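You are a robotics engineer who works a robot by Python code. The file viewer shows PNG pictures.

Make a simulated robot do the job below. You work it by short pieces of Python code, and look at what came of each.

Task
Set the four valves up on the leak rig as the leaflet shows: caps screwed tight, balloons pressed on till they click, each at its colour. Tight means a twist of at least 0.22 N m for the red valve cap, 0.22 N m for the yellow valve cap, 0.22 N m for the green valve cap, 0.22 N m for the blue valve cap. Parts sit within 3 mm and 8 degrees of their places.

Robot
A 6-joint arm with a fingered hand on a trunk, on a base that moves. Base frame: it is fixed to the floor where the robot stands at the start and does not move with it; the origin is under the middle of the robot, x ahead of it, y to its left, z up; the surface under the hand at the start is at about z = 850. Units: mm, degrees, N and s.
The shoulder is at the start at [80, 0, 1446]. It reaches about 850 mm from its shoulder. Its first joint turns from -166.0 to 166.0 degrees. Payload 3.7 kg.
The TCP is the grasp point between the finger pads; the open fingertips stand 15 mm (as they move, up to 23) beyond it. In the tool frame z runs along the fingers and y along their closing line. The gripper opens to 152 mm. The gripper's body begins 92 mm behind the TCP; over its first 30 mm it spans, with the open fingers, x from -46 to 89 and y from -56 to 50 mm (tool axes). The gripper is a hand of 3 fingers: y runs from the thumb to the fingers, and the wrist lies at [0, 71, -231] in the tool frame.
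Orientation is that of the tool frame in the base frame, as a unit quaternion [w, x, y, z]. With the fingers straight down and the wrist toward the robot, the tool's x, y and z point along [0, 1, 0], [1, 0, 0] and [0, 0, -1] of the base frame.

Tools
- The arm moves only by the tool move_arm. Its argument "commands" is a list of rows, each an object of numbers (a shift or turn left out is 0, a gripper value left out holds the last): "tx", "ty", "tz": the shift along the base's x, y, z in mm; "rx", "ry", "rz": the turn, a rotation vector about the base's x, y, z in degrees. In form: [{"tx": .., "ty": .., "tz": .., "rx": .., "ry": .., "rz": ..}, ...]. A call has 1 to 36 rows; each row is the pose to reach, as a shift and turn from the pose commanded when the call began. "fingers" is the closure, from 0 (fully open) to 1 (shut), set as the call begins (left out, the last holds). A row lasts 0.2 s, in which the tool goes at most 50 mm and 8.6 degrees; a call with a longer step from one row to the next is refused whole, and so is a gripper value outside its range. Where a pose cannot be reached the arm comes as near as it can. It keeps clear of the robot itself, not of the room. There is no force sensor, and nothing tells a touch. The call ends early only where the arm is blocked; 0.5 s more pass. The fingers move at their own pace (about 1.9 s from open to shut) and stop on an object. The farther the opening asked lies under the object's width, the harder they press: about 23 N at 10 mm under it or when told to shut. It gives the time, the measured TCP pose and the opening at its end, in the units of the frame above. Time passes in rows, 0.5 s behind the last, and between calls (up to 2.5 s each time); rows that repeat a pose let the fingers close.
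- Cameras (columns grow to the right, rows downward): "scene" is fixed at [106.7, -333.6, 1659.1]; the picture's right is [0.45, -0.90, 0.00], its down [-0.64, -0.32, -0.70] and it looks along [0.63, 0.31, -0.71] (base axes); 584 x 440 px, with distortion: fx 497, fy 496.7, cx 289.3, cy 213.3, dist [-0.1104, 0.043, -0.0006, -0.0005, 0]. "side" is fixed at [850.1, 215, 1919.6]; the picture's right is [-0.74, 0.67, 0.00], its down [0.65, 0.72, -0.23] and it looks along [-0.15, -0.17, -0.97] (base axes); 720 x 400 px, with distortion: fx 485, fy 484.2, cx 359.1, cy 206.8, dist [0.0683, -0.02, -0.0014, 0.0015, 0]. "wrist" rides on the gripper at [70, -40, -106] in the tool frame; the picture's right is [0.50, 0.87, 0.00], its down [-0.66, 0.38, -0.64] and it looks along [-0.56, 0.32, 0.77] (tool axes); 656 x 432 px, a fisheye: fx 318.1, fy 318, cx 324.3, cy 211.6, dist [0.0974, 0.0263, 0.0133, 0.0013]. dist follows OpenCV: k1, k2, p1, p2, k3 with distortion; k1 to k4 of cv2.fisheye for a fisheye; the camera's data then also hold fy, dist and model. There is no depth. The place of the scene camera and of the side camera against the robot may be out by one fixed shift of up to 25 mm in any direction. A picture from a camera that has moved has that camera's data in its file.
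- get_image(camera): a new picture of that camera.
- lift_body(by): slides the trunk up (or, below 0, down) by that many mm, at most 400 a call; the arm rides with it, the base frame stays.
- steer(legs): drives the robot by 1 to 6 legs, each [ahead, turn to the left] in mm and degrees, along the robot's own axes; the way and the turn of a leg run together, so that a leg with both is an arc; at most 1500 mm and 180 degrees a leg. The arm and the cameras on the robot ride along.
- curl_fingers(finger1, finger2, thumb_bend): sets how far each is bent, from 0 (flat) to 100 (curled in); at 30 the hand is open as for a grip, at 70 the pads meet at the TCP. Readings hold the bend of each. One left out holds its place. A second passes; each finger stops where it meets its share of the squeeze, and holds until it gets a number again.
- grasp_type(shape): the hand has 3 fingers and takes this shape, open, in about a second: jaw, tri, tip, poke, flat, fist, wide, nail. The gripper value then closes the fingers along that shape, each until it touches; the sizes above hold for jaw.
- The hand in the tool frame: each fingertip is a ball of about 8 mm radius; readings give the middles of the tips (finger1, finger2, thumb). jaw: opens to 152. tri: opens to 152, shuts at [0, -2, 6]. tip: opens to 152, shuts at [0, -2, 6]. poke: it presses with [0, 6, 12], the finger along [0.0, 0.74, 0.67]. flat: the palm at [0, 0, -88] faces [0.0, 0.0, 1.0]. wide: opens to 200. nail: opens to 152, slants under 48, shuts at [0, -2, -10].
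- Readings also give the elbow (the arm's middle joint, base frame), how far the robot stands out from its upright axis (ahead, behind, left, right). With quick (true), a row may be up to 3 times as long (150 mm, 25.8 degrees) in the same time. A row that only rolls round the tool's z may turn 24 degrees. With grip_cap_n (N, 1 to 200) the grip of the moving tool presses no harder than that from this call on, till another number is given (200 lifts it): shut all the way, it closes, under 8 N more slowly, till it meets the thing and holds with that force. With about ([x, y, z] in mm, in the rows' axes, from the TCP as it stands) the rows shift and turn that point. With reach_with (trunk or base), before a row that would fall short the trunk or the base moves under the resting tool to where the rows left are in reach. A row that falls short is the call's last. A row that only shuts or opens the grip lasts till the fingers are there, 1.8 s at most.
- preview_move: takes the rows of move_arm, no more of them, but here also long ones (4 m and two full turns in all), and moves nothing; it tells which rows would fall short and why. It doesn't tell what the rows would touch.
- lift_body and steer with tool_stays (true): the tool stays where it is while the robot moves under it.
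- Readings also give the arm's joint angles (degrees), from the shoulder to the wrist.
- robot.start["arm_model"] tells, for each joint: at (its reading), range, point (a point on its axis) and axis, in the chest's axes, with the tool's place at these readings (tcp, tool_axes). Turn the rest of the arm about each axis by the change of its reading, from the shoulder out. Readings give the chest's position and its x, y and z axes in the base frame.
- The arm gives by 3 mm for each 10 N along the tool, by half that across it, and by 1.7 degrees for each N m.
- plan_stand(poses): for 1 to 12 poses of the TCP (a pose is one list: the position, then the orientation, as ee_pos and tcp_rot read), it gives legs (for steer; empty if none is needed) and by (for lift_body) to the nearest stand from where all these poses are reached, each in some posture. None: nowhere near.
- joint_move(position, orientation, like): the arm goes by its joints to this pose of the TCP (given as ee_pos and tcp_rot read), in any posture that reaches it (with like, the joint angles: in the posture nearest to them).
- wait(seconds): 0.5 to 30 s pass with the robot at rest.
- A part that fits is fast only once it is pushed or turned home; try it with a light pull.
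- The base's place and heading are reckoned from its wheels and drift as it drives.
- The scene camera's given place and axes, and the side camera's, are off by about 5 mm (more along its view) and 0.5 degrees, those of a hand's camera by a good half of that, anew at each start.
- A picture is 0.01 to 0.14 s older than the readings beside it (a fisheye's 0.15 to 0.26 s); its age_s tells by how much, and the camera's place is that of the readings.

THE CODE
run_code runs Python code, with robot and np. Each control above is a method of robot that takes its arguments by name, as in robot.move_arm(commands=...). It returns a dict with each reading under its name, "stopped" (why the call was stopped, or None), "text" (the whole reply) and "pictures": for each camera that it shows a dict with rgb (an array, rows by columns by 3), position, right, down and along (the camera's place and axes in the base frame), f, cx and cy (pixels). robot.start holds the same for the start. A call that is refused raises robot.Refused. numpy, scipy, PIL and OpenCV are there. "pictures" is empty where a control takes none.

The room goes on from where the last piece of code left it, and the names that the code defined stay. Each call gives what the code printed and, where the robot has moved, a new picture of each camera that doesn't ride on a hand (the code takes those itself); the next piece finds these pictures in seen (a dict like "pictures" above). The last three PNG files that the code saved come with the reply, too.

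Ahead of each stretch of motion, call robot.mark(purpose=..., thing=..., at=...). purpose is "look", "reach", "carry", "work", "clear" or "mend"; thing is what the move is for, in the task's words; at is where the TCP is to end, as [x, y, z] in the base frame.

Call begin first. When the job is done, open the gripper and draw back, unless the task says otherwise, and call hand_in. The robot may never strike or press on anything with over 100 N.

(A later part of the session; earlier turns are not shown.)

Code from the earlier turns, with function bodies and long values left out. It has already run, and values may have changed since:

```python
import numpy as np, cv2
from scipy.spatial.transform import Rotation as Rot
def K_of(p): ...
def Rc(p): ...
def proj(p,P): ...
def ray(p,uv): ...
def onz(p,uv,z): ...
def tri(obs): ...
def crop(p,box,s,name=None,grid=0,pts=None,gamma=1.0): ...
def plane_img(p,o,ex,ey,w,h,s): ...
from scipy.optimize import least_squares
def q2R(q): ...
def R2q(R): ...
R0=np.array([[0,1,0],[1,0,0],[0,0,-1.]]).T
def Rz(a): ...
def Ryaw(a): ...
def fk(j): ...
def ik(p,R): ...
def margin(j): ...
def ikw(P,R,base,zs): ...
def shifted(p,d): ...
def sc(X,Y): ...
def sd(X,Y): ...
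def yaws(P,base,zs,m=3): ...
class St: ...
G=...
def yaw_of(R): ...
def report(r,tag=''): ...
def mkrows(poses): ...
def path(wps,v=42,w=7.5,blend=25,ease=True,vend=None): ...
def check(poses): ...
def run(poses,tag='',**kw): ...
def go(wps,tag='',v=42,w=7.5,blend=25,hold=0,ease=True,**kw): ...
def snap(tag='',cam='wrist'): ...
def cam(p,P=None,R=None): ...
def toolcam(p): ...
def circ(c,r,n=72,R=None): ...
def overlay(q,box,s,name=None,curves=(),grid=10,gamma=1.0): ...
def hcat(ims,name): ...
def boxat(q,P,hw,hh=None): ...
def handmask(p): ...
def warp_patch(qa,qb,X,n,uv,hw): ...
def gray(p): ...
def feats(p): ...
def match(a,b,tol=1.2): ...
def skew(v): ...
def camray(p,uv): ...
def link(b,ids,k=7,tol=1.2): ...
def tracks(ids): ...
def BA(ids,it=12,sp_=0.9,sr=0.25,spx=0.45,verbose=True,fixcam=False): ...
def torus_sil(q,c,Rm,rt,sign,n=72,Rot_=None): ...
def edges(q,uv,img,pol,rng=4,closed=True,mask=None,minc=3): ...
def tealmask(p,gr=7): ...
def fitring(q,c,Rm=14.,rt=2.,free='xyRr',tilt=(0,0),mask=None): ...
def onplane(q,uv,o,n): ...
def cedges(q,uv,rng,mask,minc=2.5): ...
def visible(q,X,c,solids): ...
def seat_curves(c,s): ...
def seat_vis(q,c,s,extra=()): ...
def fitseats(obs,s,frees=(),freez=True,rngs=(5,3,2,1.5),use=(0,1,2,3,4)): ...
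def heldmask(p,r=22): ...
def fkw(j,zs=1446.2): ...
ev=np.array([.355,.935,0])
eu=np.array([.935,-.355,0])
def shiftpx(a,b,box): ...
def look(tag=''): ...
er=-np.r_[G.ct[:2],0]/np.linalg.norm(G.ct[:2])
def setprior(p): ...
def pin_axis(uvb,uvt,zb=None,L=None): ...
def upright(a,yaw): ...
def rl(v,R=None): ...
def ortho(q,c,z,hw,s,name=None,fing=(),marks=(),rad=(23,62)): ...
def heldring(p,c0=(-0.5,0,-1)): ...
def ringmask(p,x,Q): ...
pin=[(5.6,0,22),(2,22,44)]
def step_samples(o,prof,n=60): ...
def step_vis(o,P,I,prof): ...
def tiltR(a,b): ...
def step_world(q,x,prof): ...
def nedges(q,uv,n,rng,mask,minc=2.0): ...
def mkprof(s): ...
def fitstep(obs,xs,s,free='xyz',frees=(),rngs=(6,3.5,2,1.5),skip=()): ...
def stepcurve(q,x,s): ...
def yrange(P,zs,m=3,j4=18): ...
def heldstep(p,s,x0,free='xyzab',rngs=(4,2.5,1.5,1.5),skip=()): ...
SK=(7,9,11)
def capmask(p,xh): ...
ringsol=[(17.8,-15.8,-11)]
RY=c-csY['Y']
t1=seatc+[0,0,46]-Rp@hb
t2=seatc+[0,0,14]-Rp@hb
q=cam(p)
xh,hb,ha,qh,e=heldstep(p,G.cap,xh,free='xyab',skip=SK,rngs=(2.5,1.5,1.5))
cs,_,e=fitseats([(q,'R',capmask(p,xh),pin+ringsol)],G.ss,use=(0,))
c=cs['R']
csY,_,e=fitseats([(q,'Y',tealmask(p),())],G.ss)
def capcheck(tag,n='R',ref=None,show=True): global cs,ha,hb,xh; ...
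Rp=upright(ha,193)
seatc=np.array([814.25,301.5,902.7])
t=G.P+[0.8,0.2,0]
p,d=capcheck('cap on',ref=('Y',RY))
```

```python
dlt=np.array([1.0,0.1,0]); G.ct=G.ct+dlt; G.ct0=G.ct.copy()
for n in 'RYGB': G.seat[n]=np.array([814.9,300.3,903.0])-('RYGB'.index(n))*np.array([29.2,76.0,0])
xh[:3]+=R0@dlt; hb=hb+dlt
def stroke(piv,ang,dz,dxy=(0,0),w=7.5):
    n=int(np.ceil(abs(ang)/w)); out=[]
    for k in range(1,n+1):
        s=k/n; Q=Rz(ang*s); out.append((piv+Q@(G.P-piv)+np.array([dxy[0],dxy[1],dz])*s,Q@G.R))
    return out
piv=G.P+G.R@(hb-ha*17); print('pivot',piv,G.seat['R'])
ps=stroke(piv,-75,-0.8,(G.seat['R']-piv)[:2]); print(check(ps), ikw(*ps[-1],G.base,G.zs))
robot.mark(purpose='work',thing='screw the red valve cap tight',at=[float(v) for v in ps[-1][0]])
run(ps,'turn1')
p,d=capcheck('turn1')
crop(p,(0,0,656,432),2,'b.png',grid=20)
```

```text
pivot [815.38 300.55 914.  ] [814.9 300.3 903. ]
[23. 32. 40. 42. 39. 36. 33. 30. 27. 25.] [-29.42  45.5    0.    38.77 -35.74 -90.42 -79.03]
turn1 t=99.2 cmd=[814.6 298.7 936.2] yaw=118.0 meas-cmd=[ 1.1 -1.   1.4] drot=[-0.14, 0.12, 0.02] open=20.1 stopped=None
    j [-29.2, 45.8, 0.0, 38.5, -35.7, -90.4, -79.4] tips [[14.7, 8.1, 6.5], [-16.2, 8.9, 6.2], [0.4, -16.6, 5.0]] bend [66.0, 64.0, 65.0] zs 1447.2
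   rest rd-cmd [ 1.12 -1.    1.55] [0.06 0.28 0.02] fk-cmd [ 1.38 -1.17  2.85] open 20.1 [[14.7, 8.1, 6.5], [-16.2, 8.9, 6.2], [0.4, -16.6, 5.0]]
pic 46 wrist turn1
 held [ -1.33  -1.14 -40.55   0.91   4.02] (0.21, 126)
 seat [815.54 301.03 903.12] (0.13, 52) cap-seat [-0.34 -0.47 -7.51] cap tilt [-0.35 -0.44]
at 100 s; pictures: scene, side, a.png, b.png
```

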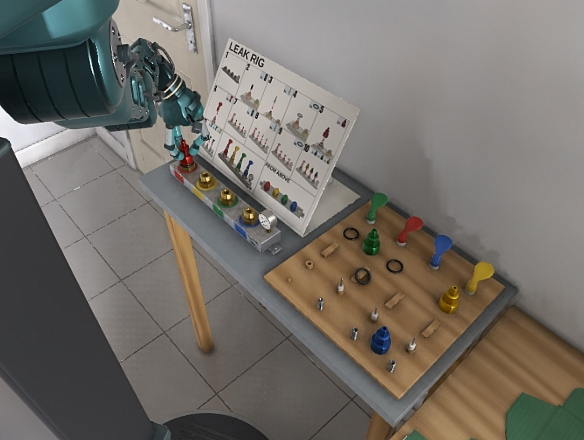

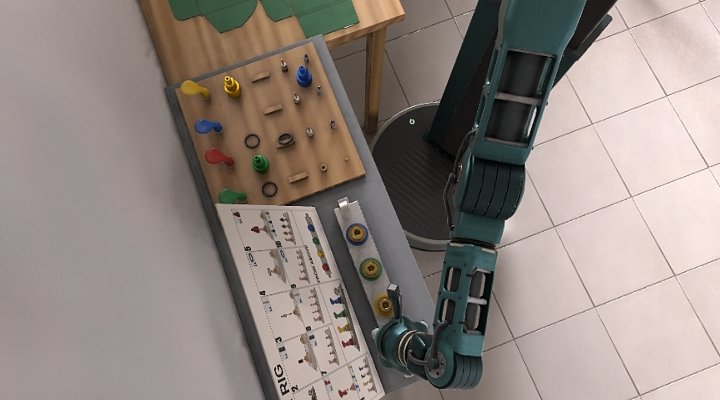

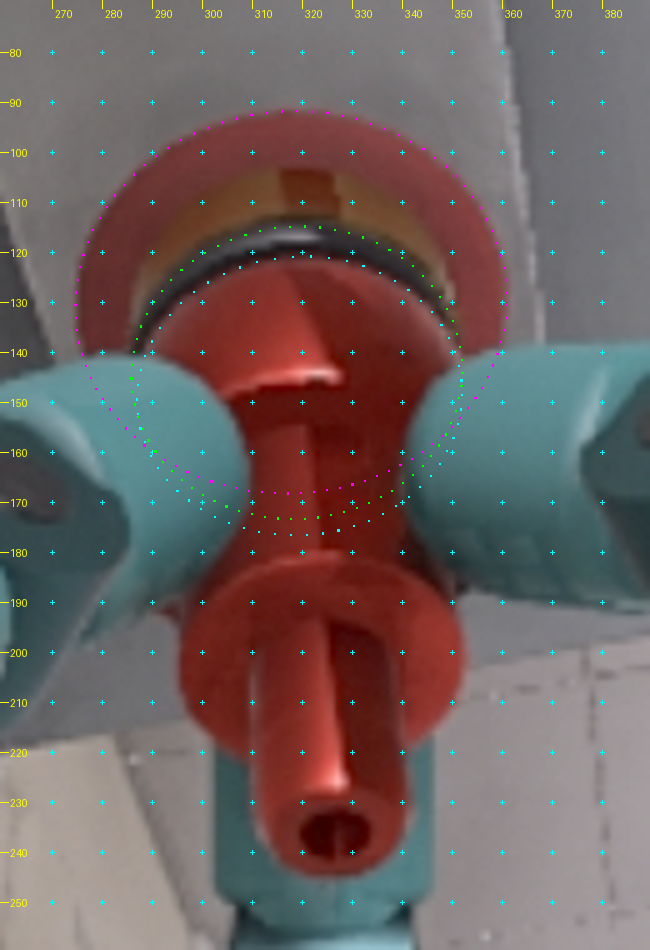

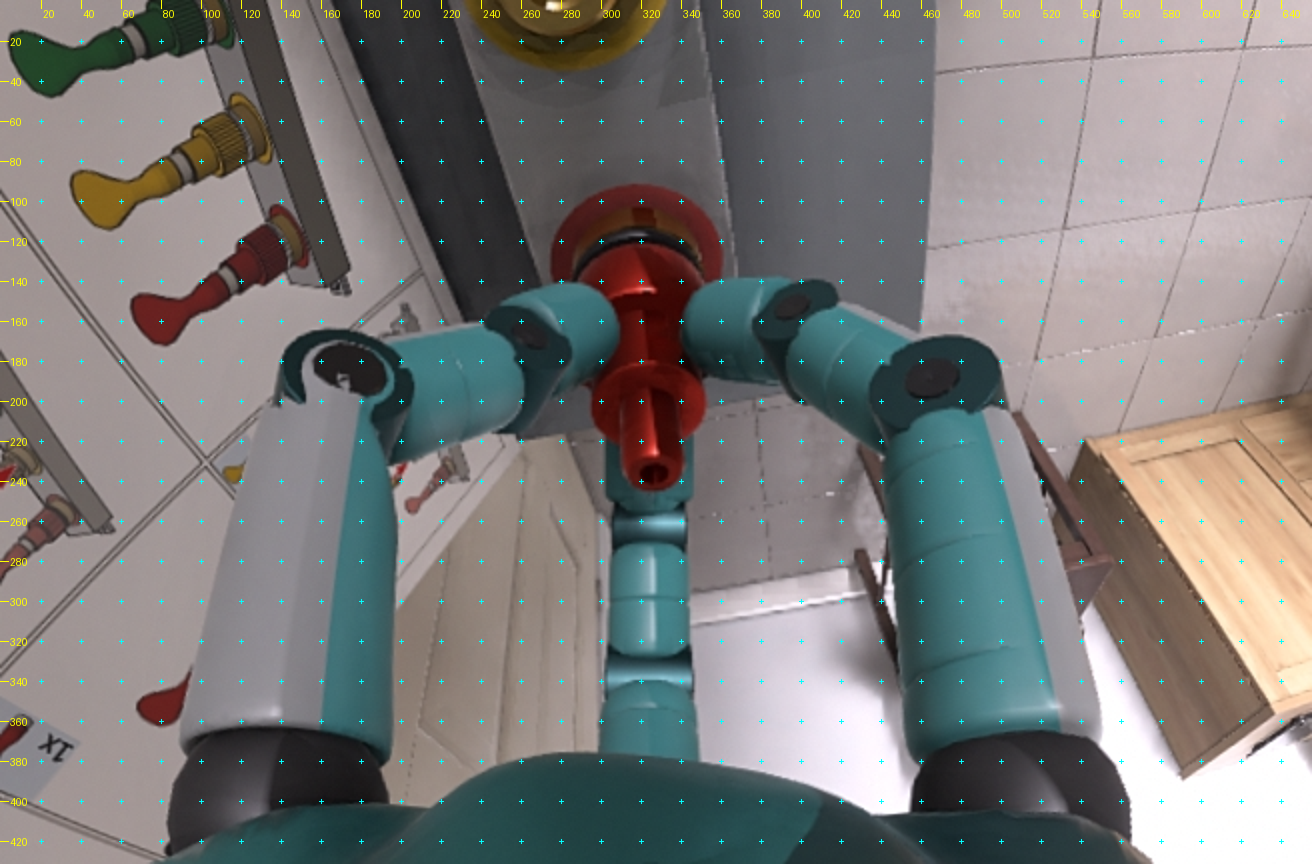

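```python
def capfree(p,n='R'):
    q=cam(p); X,_,e=fitstep([(q,tealmask(p))],[np.r_[G.seat[n]+[0,0,-6],0,0]],G.cap,free='xyz',skip=SK,rngs=(4,2.5,1.5,1.5))
    xx=np.r_[((X[0,:3]-G.P)@G.R)@R0.T,0,0]
    cs,_,e2=fitseats([(q,n,capmask(p,xx),pin+ringsol)],G.ss,use=(0,))
    cs2,_,e2=fitseats([(q,n,capmask(p,xx),pin+ringsol)],G.ss,use=(0,),freez=False)
    # height of the cap above the disc, with both on one axis
    dd=onplane(q,proj(q,X[0,:3]+[0,0,30])[0],cs2[n],G.R@er)[2]-30-cs2[n][2]
    print(' cap',X[0,:3],e,'seat',cs[n],e2,'cap-seat',X[0,:3]-cs[n],'on-axis depth',round(dd,2)); return X[0],cs[n],q
P1=np.array([815.1,300.5,936.0])
robot.mark(purpose='work',thing='screw the red valve cap tight (new grip)',at=[float(v) for v in P1])
ps=[(G.P,G.R)]+path([(P1,196)],w=8.5,ease=False)
run(ps,'back1',fingers=0.78)
p=look('back1'); X,c,q=capfree(p)
overlay(q,(260,70,390,260),5,'a.png',[stepcurve(q,X,G.cap),seat_curves(c,G.ss)[0]],grid=10,gamma=.7)
```

```text
back1 t=103.2 cmd=[815.1 300.5 936. ] yaw=-164.0 meas-cmd=[ 2.1 -1.1  2. ] drot=[-0.16, -0.02, 0.1] open=33.2 stopped=None
    j [-25.8, 28.0, 0.0, 71.2, -12.8, -61.0, -160.5] tips [[21.5, 12.4, 5.4], [-21.9, 12.5, 6.4], [0.2, -23.8, 5.8]] bend [61.0, 61.0, 62.0] zs 1446.2
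   rest rd-cmd [ 2.2 -0.9  2.1] [-0.07 -0.09  0.01] fk-cmd [2.15 0.38 3.03] open 33.2 [[21.5, 12.4, 5.4], [-21.9, 12.5, 6.4], [0.2, -23.8, 5.8]]
pic 47 wrist back1
 cap [815.36 298.82 895.17] (0.38, 165) seat [814.66 299.09 902.11] (0.1, 50) cap-seat [ 0.7  -0.27 -6.94] on-axis depth -8.47
at 104 s; pictures: scene, side, a.png
```

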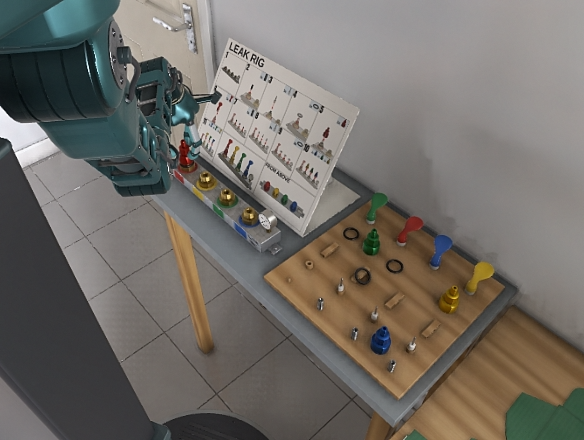

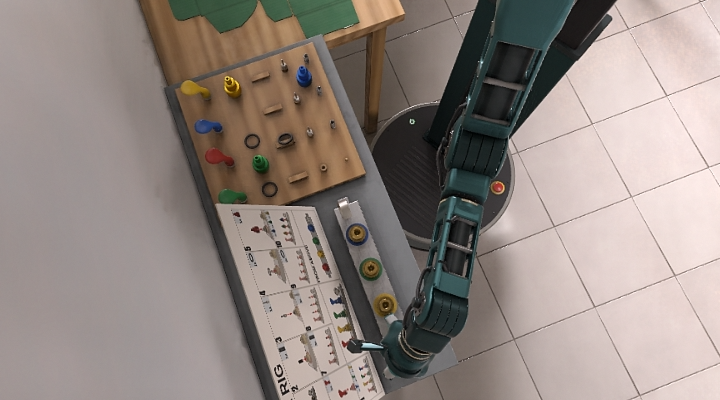

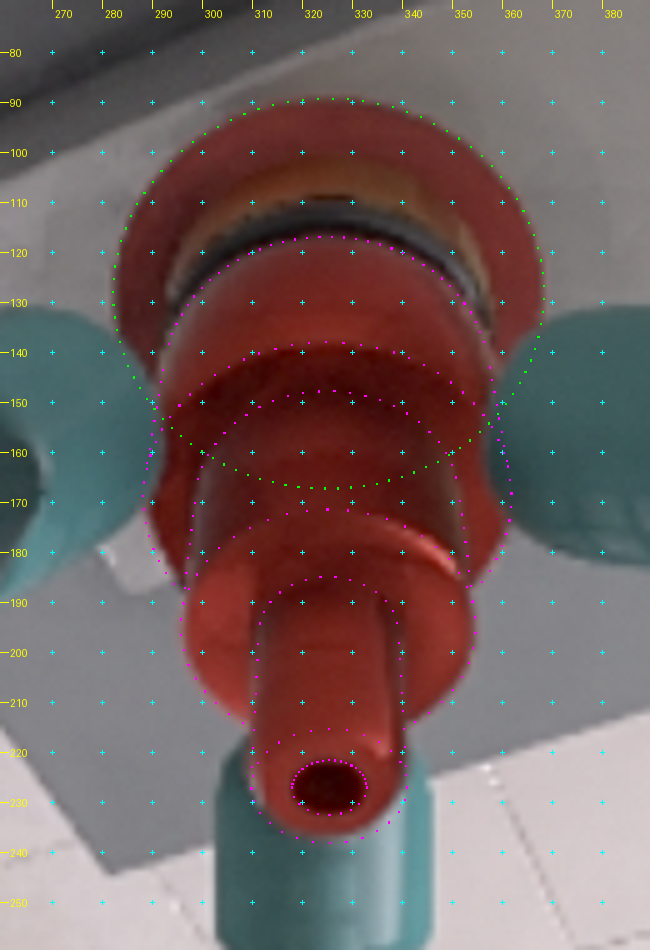

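```python
def gap(p,n='R'):
    """pixel distance from the disc's near edge to the cap's lower edge, along the middle column"""
    a=p['rgb'].astype(float); return a
def turn(P0,P1,y0,y1,tag,cap=14):
    run([(np.array(P0,float),Ryaw(y0))],tag+' set',fingers=1.0,grip_cap_n=cap) if False else None
P0=np.array([815.0,299.4,935.3])
robot.mark(purpose='work',thing='screw the red valve cap tight',at=[815.2,300.4,934.3])
run([(P0,G.R),(P0,G.R)],'grip2',fingers=1.0,grip_cap_n=14)
pa=look('grip2')
ps=stroke(G.P,-80,-1.0,(0.2,1.0),w=8.2); print(check(ps))
run(ps,'turn2')
xh=np.array([0,0,-41,0,0.])
p,d=capcheck('turn2')
hcat([crop(x,(260,70,390,260),5,grid=10,gamma=.7) for x in (pa,p)],'a.png')
```

```text
grip2 t=104.7 cmd=[815.  299.4 935.3] yaw=-164.0 meas-cmd=[ 1.1 -1.5  2.8] drot=[-0.07, -0.09, 0.01] open=17.4 stopped=None
    j [-25.6, 27.8, 0.0, 71.4, -12.7, -61.0, -160.4] tips [[14.6, 8.4, 7.4], [-16.1, 9.2, 7.1], [-0.1, -19.4, 7.5]] bend [65.0, 64.0, 65.0] zs 1446.2
   rest rd-cmd [ 1.2 -1.6  2.6] [-0.16 -0.02  0.01] fk-cmd [ 1.86 -0.65  2.45] open 17.2 [[14.6, 8.4, 7.4], [-16.1, 9.2, 7.1], [0.2, -17.9, 7.6]]
pic 48 wrist grip2
[22. 31. 41. 43. 40. 36. 33. 30. 27. 25.]
turn2 t=107.6 cmd=[815.2 300.4 934.3] yaw=116.0 meas-cmd=[ 0.4 -1.5  2. ] drot=[0.2, 0.16, -0.12] open=17.2 stopped=None
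    j [-30.8, 50.3, 0.0, 28.0, -38.5, -88.8, -73.0] tips [[14.6, 8.4, 7.4], [-16.1, 9.2, 7.1], [-0.1, -18.3, 5.9]] bend [65.0, 64.0, 65.0] zs 1445.9
   rest rd-cmd [ 0.4 -1.5  2. ] [ 0.2   0.16 -0.12] fk-cmd [ 1.49 -0.32  1.86] open 17.2 [[14.6, 8.4, 7.4], [-16.1, 9.2, 7.1], [-0.1, -18.3, 5.9]]
pic 49 wrist turn2
 held [ -1.03  -0.24 -40.51   0.77   0.69] (0.25, 137)
 seat [816.11 299.98 901.68] (0.14, 49) cap-seat [-0.24 -0.4  -7.89] cap tilt [-0.39 -0.96]
at 108 s; pictures: scene, side, a.png
```

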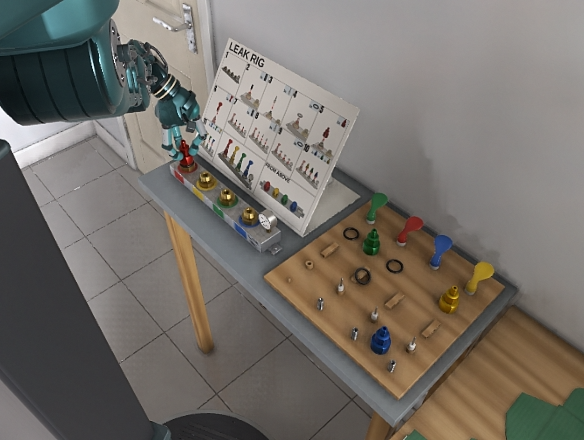

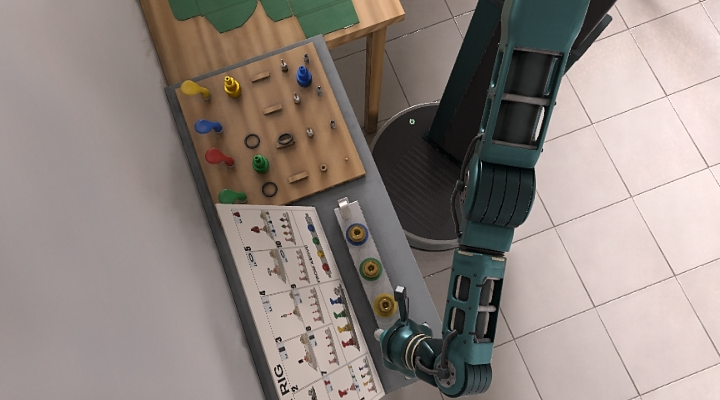

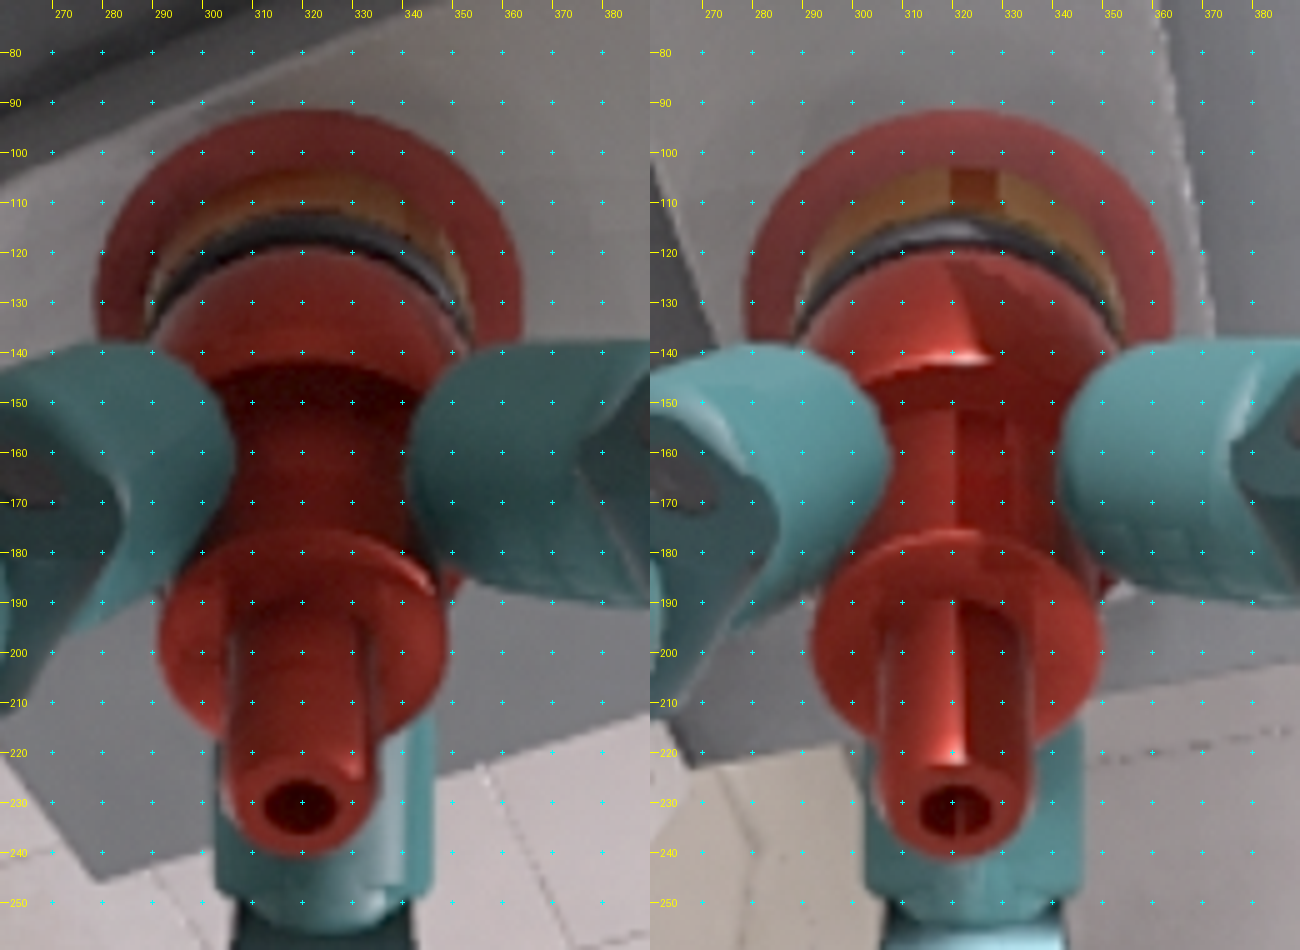

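```python
def capdepth(p,n='R'):
    q=cam(p); P,R=p['cmdP'],p['cmdR']
    xx=np.array([0,0,-40.5,0,0.]); xx,_,_,_,_=heldstep(p,G.cap,xx,skip=SK,rngs=(5,3,2,1.5))
    old=G.seat[n].copy(); cs,_,e=fitseats([(q,n,capmask(p,xx),pin+ringsol)],G.ss,use=(0,)); c=cs[n]
    B=P+R@(xx[:3]@R0); ax=R@(R0.T@tiltR(xx[3],xx[4])@np.array([0,0,1.])); erb=R@er; erb[2]=0; erb/=np.linalg.norm(erb)
    out=[]
    for h,r in ((0,17.0),(22.95,17.0),(42.15,12.2),(60.9,0)):
        Pt=B+ax*h-erb*r; out.append(onplane(q,proj(q,Pt)[0],c-erb*r,erb)[2]-h-c[2])
    return np.round(out,2),np.round(np.degrees(ax[:2]),1)
for a in (45,46,47,48,49): print(a,G.pics[a]['tag'],capdepth(G.pics[a]))
```

```text
45 cap on (array([-7.19, -6.35, -5.74, -5.3 ]), array([-0.5,  0.5]))
46 turn1 (array([-8.7 , -8.12, -7.74, -7.5 ]), array([0.4, 0.4]))
47 back1 (array([-9.27, -8.34, -7.82, -7.62]), array([-0.6,  0.8]))
48 grip2 (array([-8.82, -7.96, -7.36, -6.97]), array([-0.5,  0.5]))
49 turn2 (array([-8.98, -8.03, -7.49, -7.27]), array([0.4, 1. ]))
at 108 s; pictures: none, as the robot has not moved
```

```python
robot.mark(purpose='work',thing='press the red valve cap onto its thread',at=[815.2,300.4,930.3])
go([(G.P+[0,0,-4],None)],'press',v=2,ease=False)
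p,d=capcheck('press'); print(capdepth(p))
hcat([crop(x,(260,70,390,260),5,grid=10,gamma=.7) for x in (G.pics[49],p)],'a.png')
```

```text
press t=108.7 cmd=[815.2 300.4 930.3] yaw=116.0 meas-cmd=[ 0.4 -1.5  5.9] drot=[0.47, -0.01, -0.12] open=17.2 stopped=None
    j [-30.8, 51.7, 0.0, 24.6, -38.6, -87.3, -71.6] tips [[14.6, 8.4, 7.4], [-16.1, 9.2, 7.1], [-0.1, -18.3, 5.9]] bend [65.0, 64.0, 65.0] zs 1446.4
   rest rd-cmd [ 0.4 -1.5  5.9] [ 0.45  0.1  -0.12] fk-cmd [2.91 0.51 5.04] open 17.2 [[14.6, 8.4, 7.4], [-16.1, 9.2, 7.1], [-0.1, -18.3, 5.9]]
pic 50 wrist press
 held [ -1.1   -0.13 -40.25   0.72   0.65] (0.26, 138)
 seat [816.04 299.93 897.84] (0.12, 49) cap-seat [-0.24 -0.45 -7.79] cap tilt [-0.36 -0.9 ]
(array([-8.96, -8.04, -7.51, -7.27]), array([0.4, 0.9]))
at 109 s; pictures: scene, side, a.png
```

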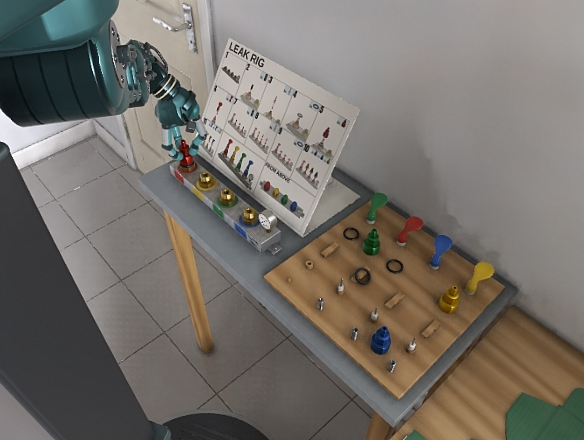

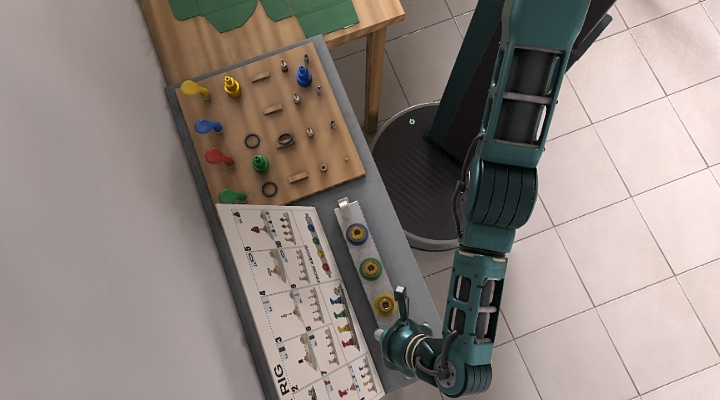

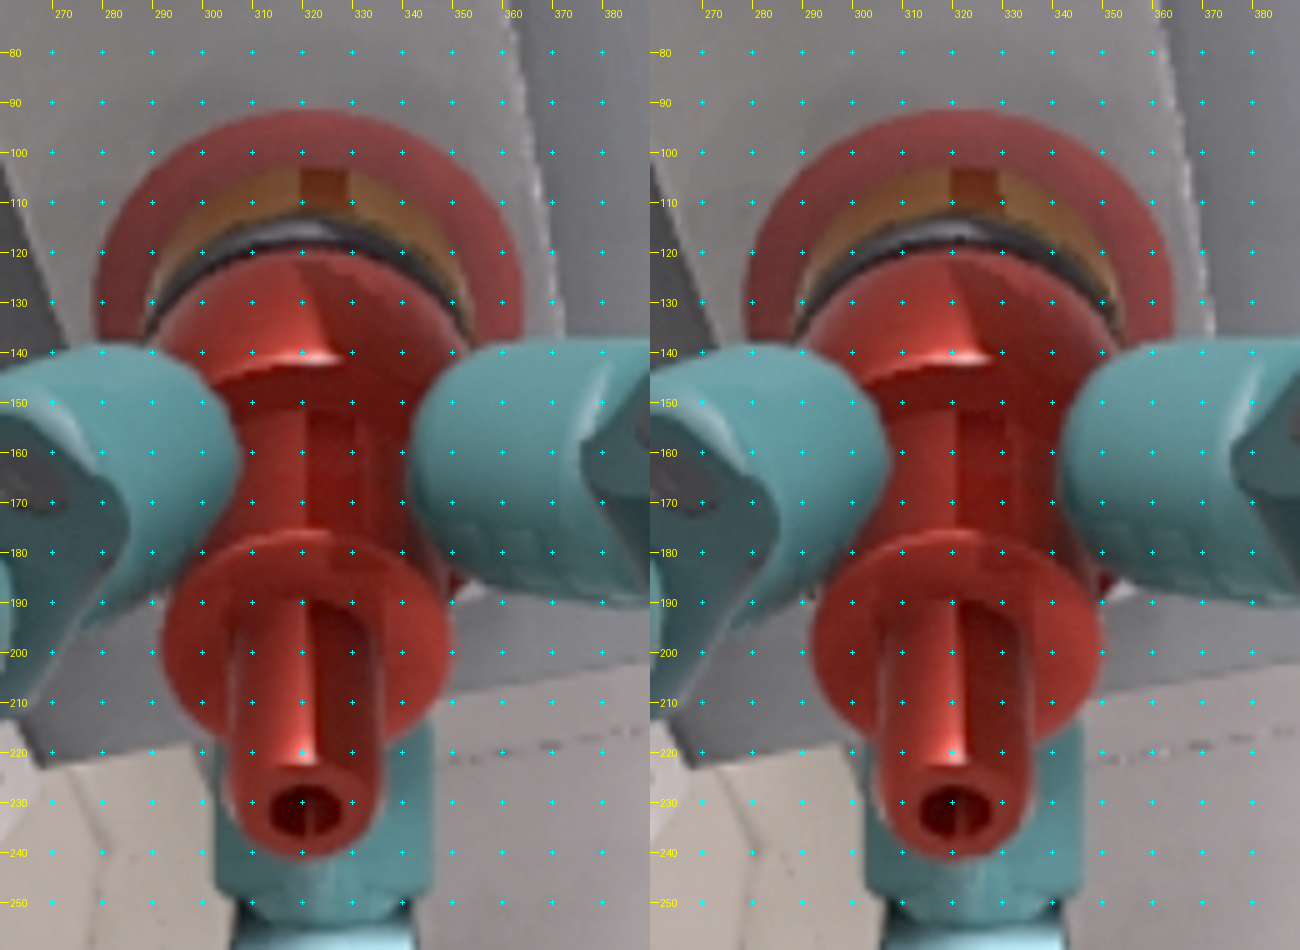

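```python
robot.mark(purpose='work',thing='try the red valve cap with a light pull',at=[815.2,300.4,938.5])
go([((815.2,300.4,938.5),None)],'pull',v=4.2,ease=False)
p,d=capcheck('pull'); print(capdepth(p))
hcat([crop(x,(260,70,390,260),5,grid=10,gamma=.7) for x in (G.pics[49],p)],'a.png')
```

```text
pull t=110.0 cmd=[815.2 300.4 938.5] yaw=116.0 meas-cmd=[ 0.3 -1.6 -1.9] drot=[0.34, 0.08, 0.13] open=16.5 stopped=None
    j [-30.9, 48.8, 0.0, 31.4, -38.5, -90.3, -74.2] tips [[14.6, 8.4, 7.4], [-16.1, 9.2, 7.1], [-0.1, -18.3, 5.9]] bend [65.0, 64.0, 65.0] zs 1446.0
   rest rd-cmd [ 0.3 -1.6 -1.9] [0.31 0.19 0.13] fk-cmd [-0.29 -0.58 -0.32] open 16.8 [[14.6, 8.4, 7.4], [-16.1, 9.2, 7.1], [-0.1, -18.3, 5.9]]
pic 51 wrist pull
 held [ -1.05  -0.43 -40.79   0.62   0.72] (0.27, 136)
 seat [816.23 300.03 905.78] (0.13, 49) cap-seat [-0.19 -0.39 -8.07] cap tilt [-0.24 -0.92]
(array([-9.06, -8.19, -7.7 , -7.52]), array([0.3, 1. ]))
at 110 s; pictures: scene, side, a.png
```

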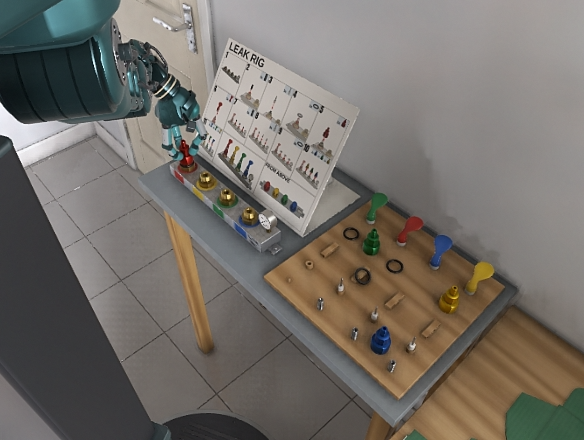

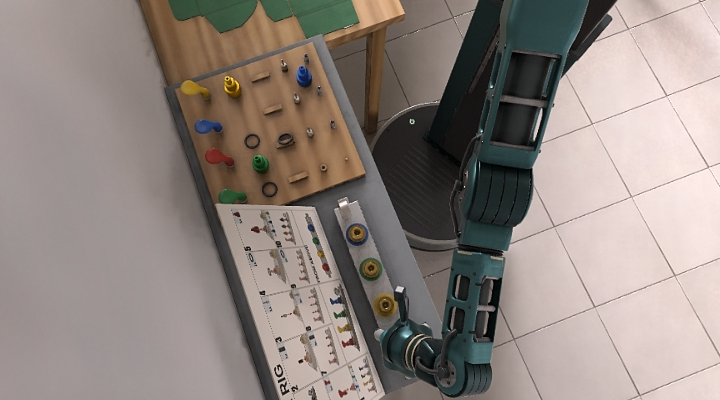

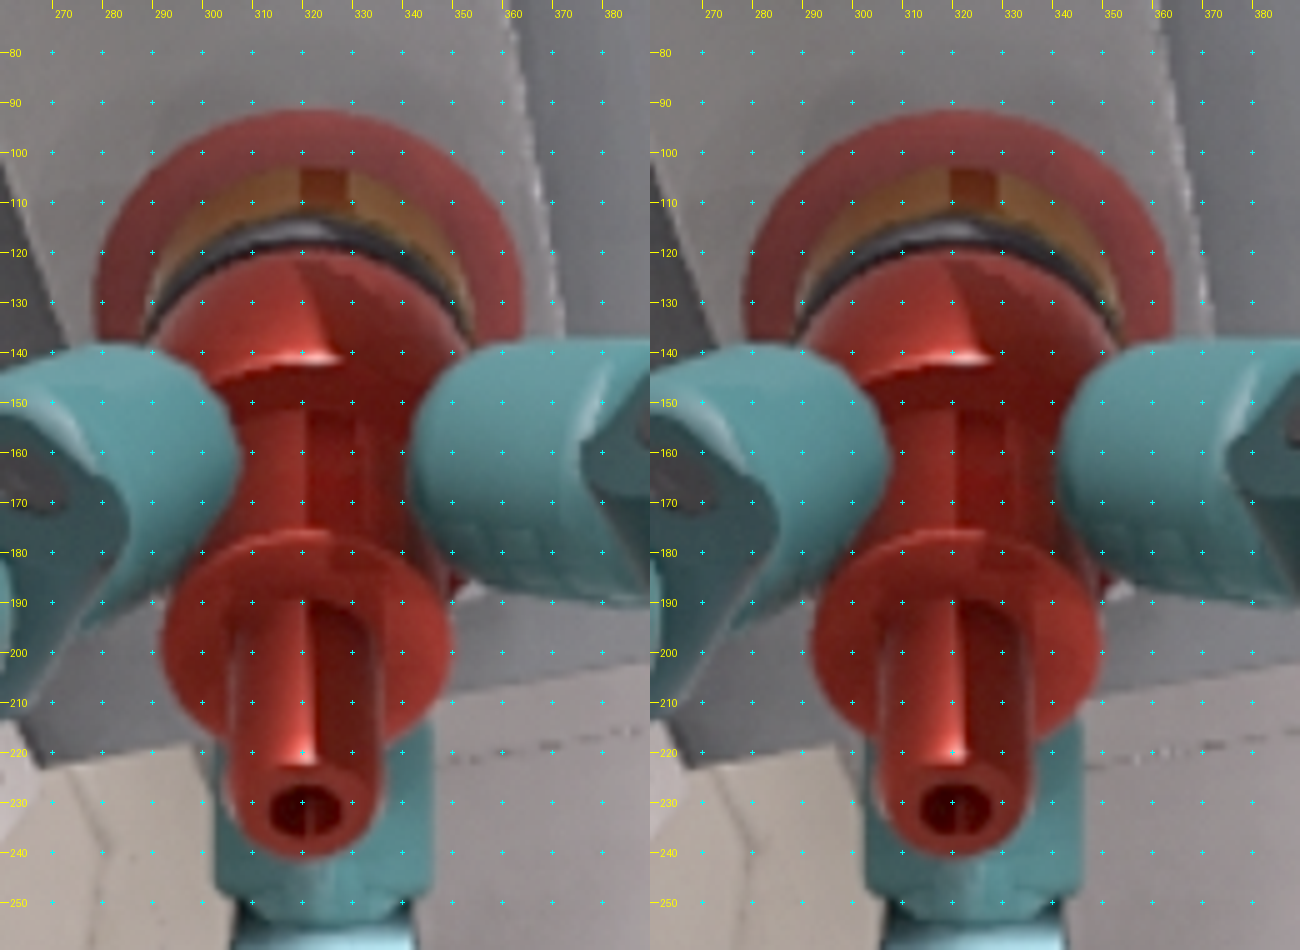

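```python
def relrot(a,b):
    """small rotation (base axes, deg) of the camera from picture a to b, less the commanded one; from matched features"""
    pa,pb=G.pics[a],G.pics[b]; ka,da=feats(pa); kb,db=feats(pb)
    qa,qb=cam(a,pa['cmdP'],pa['cmdR']),cam(b,pb['cmdP'],pb['cmdR']); ra,rb=ray(qa,ka),ray(qb,kb)
    Dm=np.sqrt(np.maximum(2-2*da@db.T,0)); Dm[ra@rb.T<np.cos(np.radians(2.5))]=2
    I=[(i,Dm[i].argmin()) for i in range(len(ka)) if Dm[i].min()<.3 and Dm[:,Dm[i].argmin()].argmin()==i]
    A=np.array([ra[i] for i,j in I]); B=np.array([rb[j] for i,j in I])
    # far things only: rays that miss the table and the leaflet
    o=qa['position']; t=(850-o[2])/np.minimum(A[:,2],-1e-3); H=o+A*t[:,None]; u=H@eu; v=H@ev
    far=(u<545)|(v>690)&(A@eu<0.2)|((A@eu)<-.3)
    A,B=A[far],B[far]
    r=least_squares(lambda w:(Rot.from_rotvec(w).apply(B)-A).ravel()*318,np.zeros(3),loss='cauchy',f_scale=.4)
    return np.round(np.degrees(r.x),2),int(far.sum())
def regrip_turn(Pa,ya,Pb,yb,tag,force,opening=0.78,w=8.2):
    Pa=np.array(Pa,float); y0=yaw_of(G.R)%360
    ps=[(G.P.copy(),G.R.copy())]+path([(Pa,Ryaw(ya))],w=8.5,ease=False)
    run(ps,tag+' back',fingers=opening)
    n=int(np.ceil(abs(yb-ya)/w)); ps=[(G.P.copy(),G.R.copy())]+[(Pa+(np.array(Pb)-Pa)*k/n,Ryaw(ya+(yb-ya)*k/n)) for k in range(1,n+1)]
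    assert check(ps).min()>1
    run(ps,tag,fingers=1.0,grip_cap_n=force)
    return look(tag)
robot.mark(purpose='work',thing='screw the red valve cap tight',at=[815.2,300.4,933.8])
p=regrip_turn((815.0,299.4,934.5),196,(815.2,300.4,933.8),116,'turn3',16)
print(capdepth(p),relrot(49,p['id']),relrot(49,50),relrot(49,51))
hcat([crop(x,(260,70,390,260),5,grid=10,gamma=.7) for x in (G.pics[49],p)],'a.png')
```

```text
turn3 back t=114.3 cmd=[815.  299.4 934.5] yaw=-164.0 meas-cmd=[ 0.6 -2.2  0.7] drot=[-0.37, -0.3, -0.06] open=35.4 stopped=None
    j [-25.7, 27.6, 0.0, 71.2, -13.0, -60.6, -160.3] tips [[22.4, 13.8, 6.8], [-21.6, 13.0, 6.0], [0.2, -26.9, 6.0]] bend [61.0, 61.0, 61.0] zs 1445.0
turn3 t=117.6 cmd=[815.2 300.4 933.8] yaw=116.0 meas-cmd=[1.3 2.7 4.2] drot=[0.64, -0.21, 0.02] open=18.5 stopped=None
    j [-31.0, 50.4, 0.0, 27.9, -38.5, -88.6, -72.6] tips [[12.6, 7.6, 5.9], [-13.0, 8.2, 7.6], [0.1, -19.4, 6.1]] bend [66.0, 66.0, 63.0] zs 1445.8
   rest rd-cmd [1.3 2.7 4.2] [ 0.52 -0.23  0.02] fk-cmd [2.67 2.91 3.61] open 18.5 [[12.6, 7.6, 5.9], [-13.0, 8.2, 7.6], [0.1, -19.4, 6.1]]
pic 52 wrist turn3
(array([-10.27,  -5.22,  -2.64,  -1.82]), array([3. , 4.3])) (array([ 0.24, -0.35,  0.07]), 295) (array([-0.03,  0.01, -0.02]), 415) (array([-0.05,  0.08,  0.16]), 271)
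at 118 s; pictures: scene, side, a.png
```

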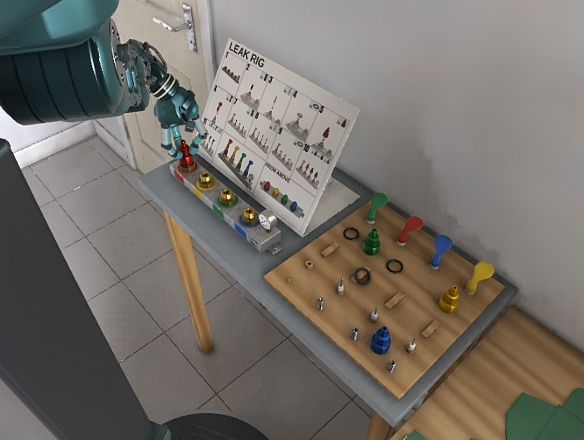

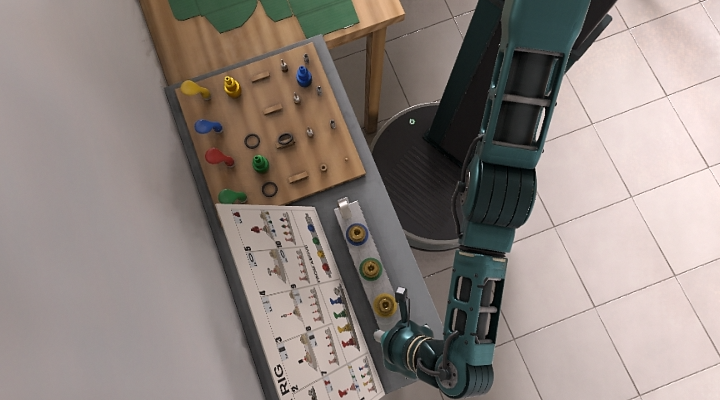

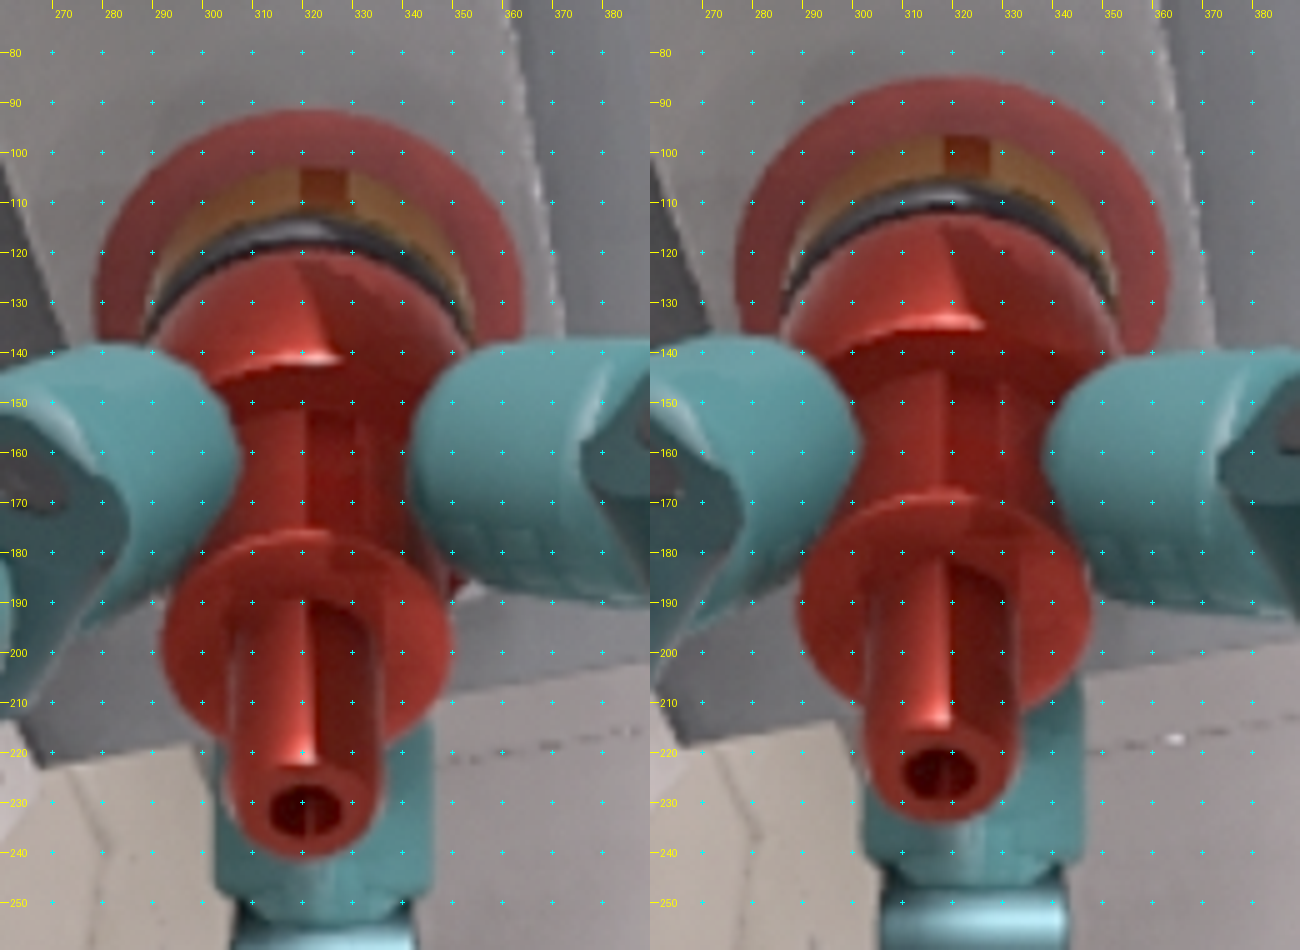

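```python
def capintool(p,x0=(0,0,-41,0,0)):
    best=None
    for dx in (0,-2.5,2.5):
        x=np.array(x0,float); x[:3]+=R0@er*dx
        xx,b,a,q,e=heldstep(p,G.cap,x,free='xyz',skip=SK,rngs=(5,3,2,1.5))
        if best is None or e[1]/(e[0]+.2)>best[4][1]/(best[4][0]+.2): best=(xx,b,a,q,e)
    return best
def back(Pa,ya,tag,opening=0.78):
    ps=[(G.P.copy(),G.R.copy())]+path([(np.array(Pa,float),Ryaw(ya))],w=8.5,ease=False)
    run(ps,tag+' back',fingers=opening); p=look(tag+' back')
    xx,b,a,q,e=capintool(p); print(' cap in tool',b,e,'base offset',G.R@b); return p,b,xx,q
p,b,xx,q=back((815.0,299.6,934.3),196,'turn4')
print(capdepth(p))
hcat([crop(G.pics[47],(260,70,390,260),5,grid=10,gamma=.7),overlay(q,(260,70,390,260),5,None,[stepcurve(q,xx,G.cap)],grid=10,gamma=.7)],'a.png')
```

```text
turn4 back t=121.6 cmd=[815.  299.6 934.3] yaw=-164.0 meas-cmd=[-0.3 -1.4  0.1] drot=[-0.32, -0.05, 0.1] open=33.7 stopped=None
    j [-25.7, 27.9, 0.0, 70.7, -12.9, -60.6, -160.4] tips [[20.7, 11.7, 6.1], [-21.7, 12.6, 5.5], [-0.2, -24.7, 6.8]] bend [61.0, 61.0, 61.0] zs 1446.5
   rest rd-cmd [-0.2 -1.4  0. ] [-0.32 -0.05  0.1 ] fk-cmd [ 1.51 -0.91  0.94] open 33.7 [[20.7, 11.7, 6.1], [-21.7, 12.6, 5.5], [-0.2, -24.7, 6.8]]
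pic 53 wrist turn4 back
 cap in tool [ 0.19 -1.   37.94] (0.3, 181) base offset [  1.01   0.1  -37.94]
(array([-9.74, -9.03, -8.59, -8.35]), array([-0.6,  0.4]))
at 122 s; pictures: scene, side, a.png
```

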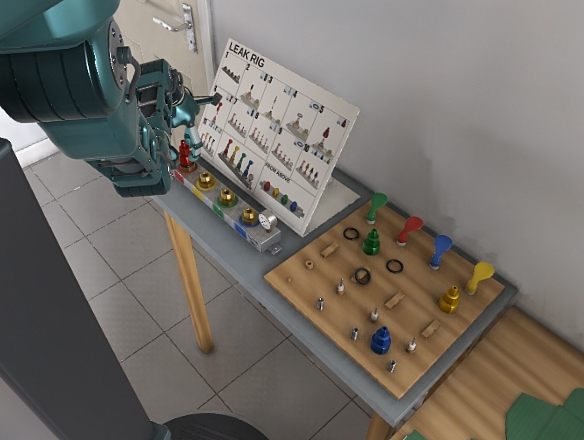

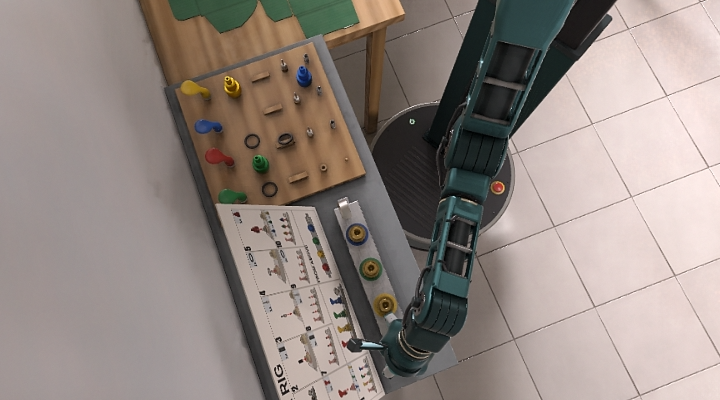

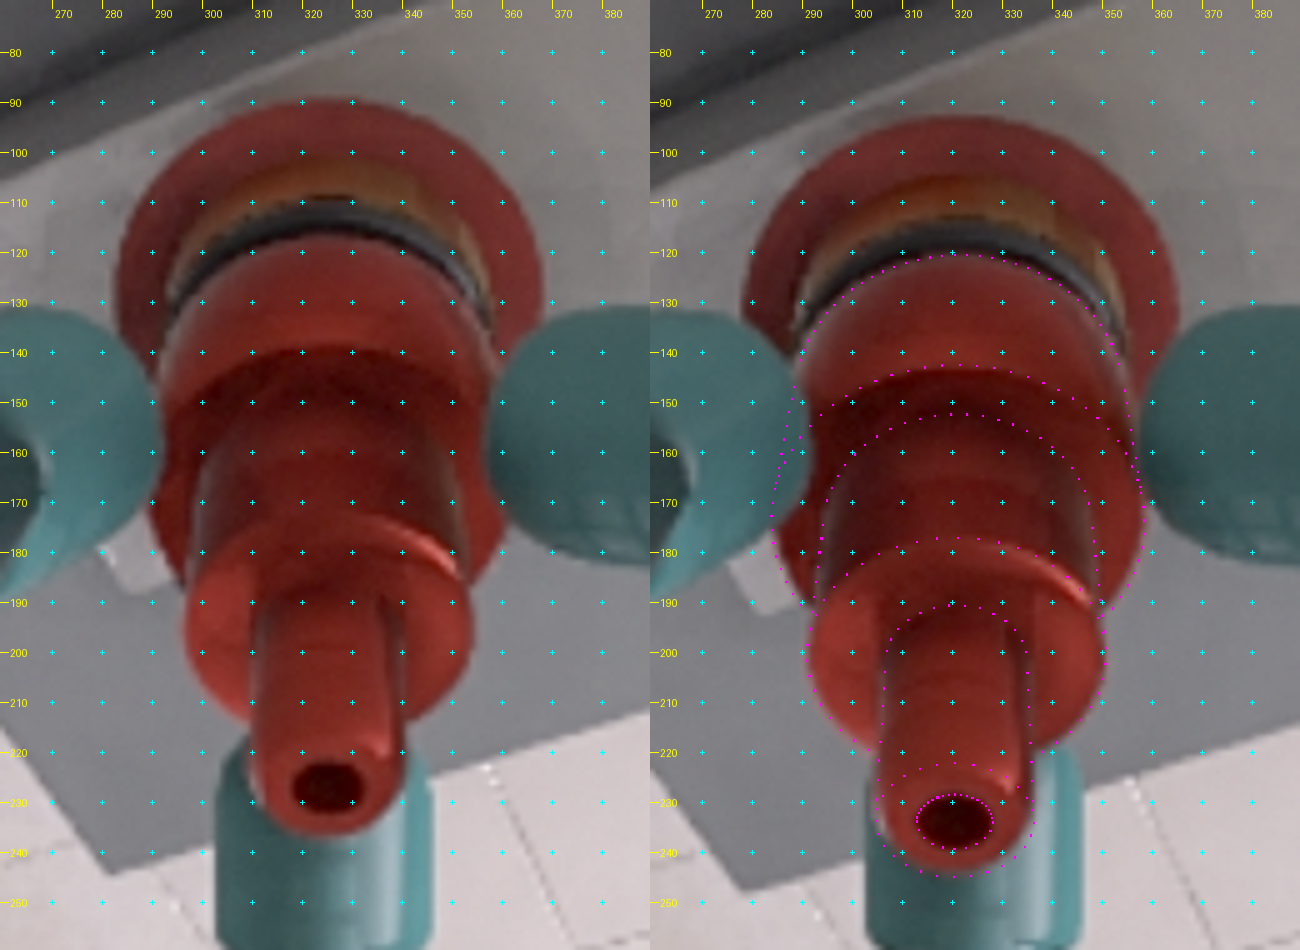

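```python
def grip_turn(b,n,ang,tag,force,zg=39.3,dz=-0.5,endxy=None):
    off=G.R@b; P0=G.P+[off[0]*.7,off[1]*.7,0]; P0[2]+=zg-b[2]
    run([(P0,G.R),(P0,G.R),(P0,G.R)],tag+' grip',fingers=1.0,grip_cap_n=force)
    pa=look(tag+' grip'); xx,b2,a,q,e=capintool(pa); print(' gripped: cap in tool',b2,e)
    piv=G.P+G.R@b2; d=(0,0) if endxy is None else np.array(endxy)-piv[:2]
    ps=stroke(piv,ang,dz,d,w=8.2); assert check(ps).min()>1
    run(ps,tag); p=look(tag); xx,b3,a,q,e=capintool(p); print(' end: cap in tool',b3,e); return pa,p
pa,p=grip_turn(b,'R',-80,'turn4',16,endxy=(815.6,299.9))
print(capdepth(p),relrot(49,p['id']))
hcat([crop(x,(260,70,390,260),5,grid=10,gamma=.7) for x in (pa,p)],'a.png')
```

```text
turn4 grip t=123.2 cmd=[815.7 299.7 935.7] yaw=-164.0 meas-cmd=[ 0.4 -1.3  1.2] drot=[-0.23, -0.11, 0.01] open=18.7 stopped=None
    j [-25.7, 27.9, 0.0, 71.0, -12.7, -61.0, -160.4] tips [[15.6, 8.1, 7.3], [-14.9, 9.2, 7.0], [-0.4, -20.0, 5.9]] bend [65.0, 65.0, 64.0] zs 1445.9
   rest rd-cmd [ 0.49 -1.37  1.04] [-0.27  0.21  0.01] fk-cmd [ 0.58 -0.39  0.72] open 18.6 [[15.6, 8.1, 7.3], [-14.9, 9.2, 7.0], [0.1, -19.2, 6.2]]
pic 54 wrist turn4 grip
 gripped: cap in tool [ 0.87 -1.25 39.49] (0.3, 138)
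turn4 t=126.2 cmd=[815.8 301.4 935.2] yaw=116.0 meas-cmd=[0.3 0.3 1.2] drot=[0.42, 0.21, -0.57] open=18.6 stopped=None
    j [-30.9, 51.6, 0.0, 24.9, -38.5, -87.7, -71.6] tips [[15.6, 8.1, 7.3], [-14.9, 9.2, 7.0], [0.1, -19.2, 6.2]] bend [65.0, 65.0, 64.0] zs 1445.7
   rest rd-cmd [0.27 0.29 1.24] [ 0.2   0.16 -0.35] fk-cmd [ 0.95 -0.21  0.15] open 18.6 [[15.6, 8.1, 7.3], [-14.9, 9.2, 7.0], [0.1, -19.2, 6.2]]
pic 55 wrist turn4
 end: cap in tool [ 1.   -1.31 39.11] (0.4, 144)
(array([-9.94, -9.12, -8.7 , -8.59]), array([0.4, 0.8])) (array([-0.1 ,  0.12, -0.38]), 248)
at 127 s; pictures: scene, side, a.png
```

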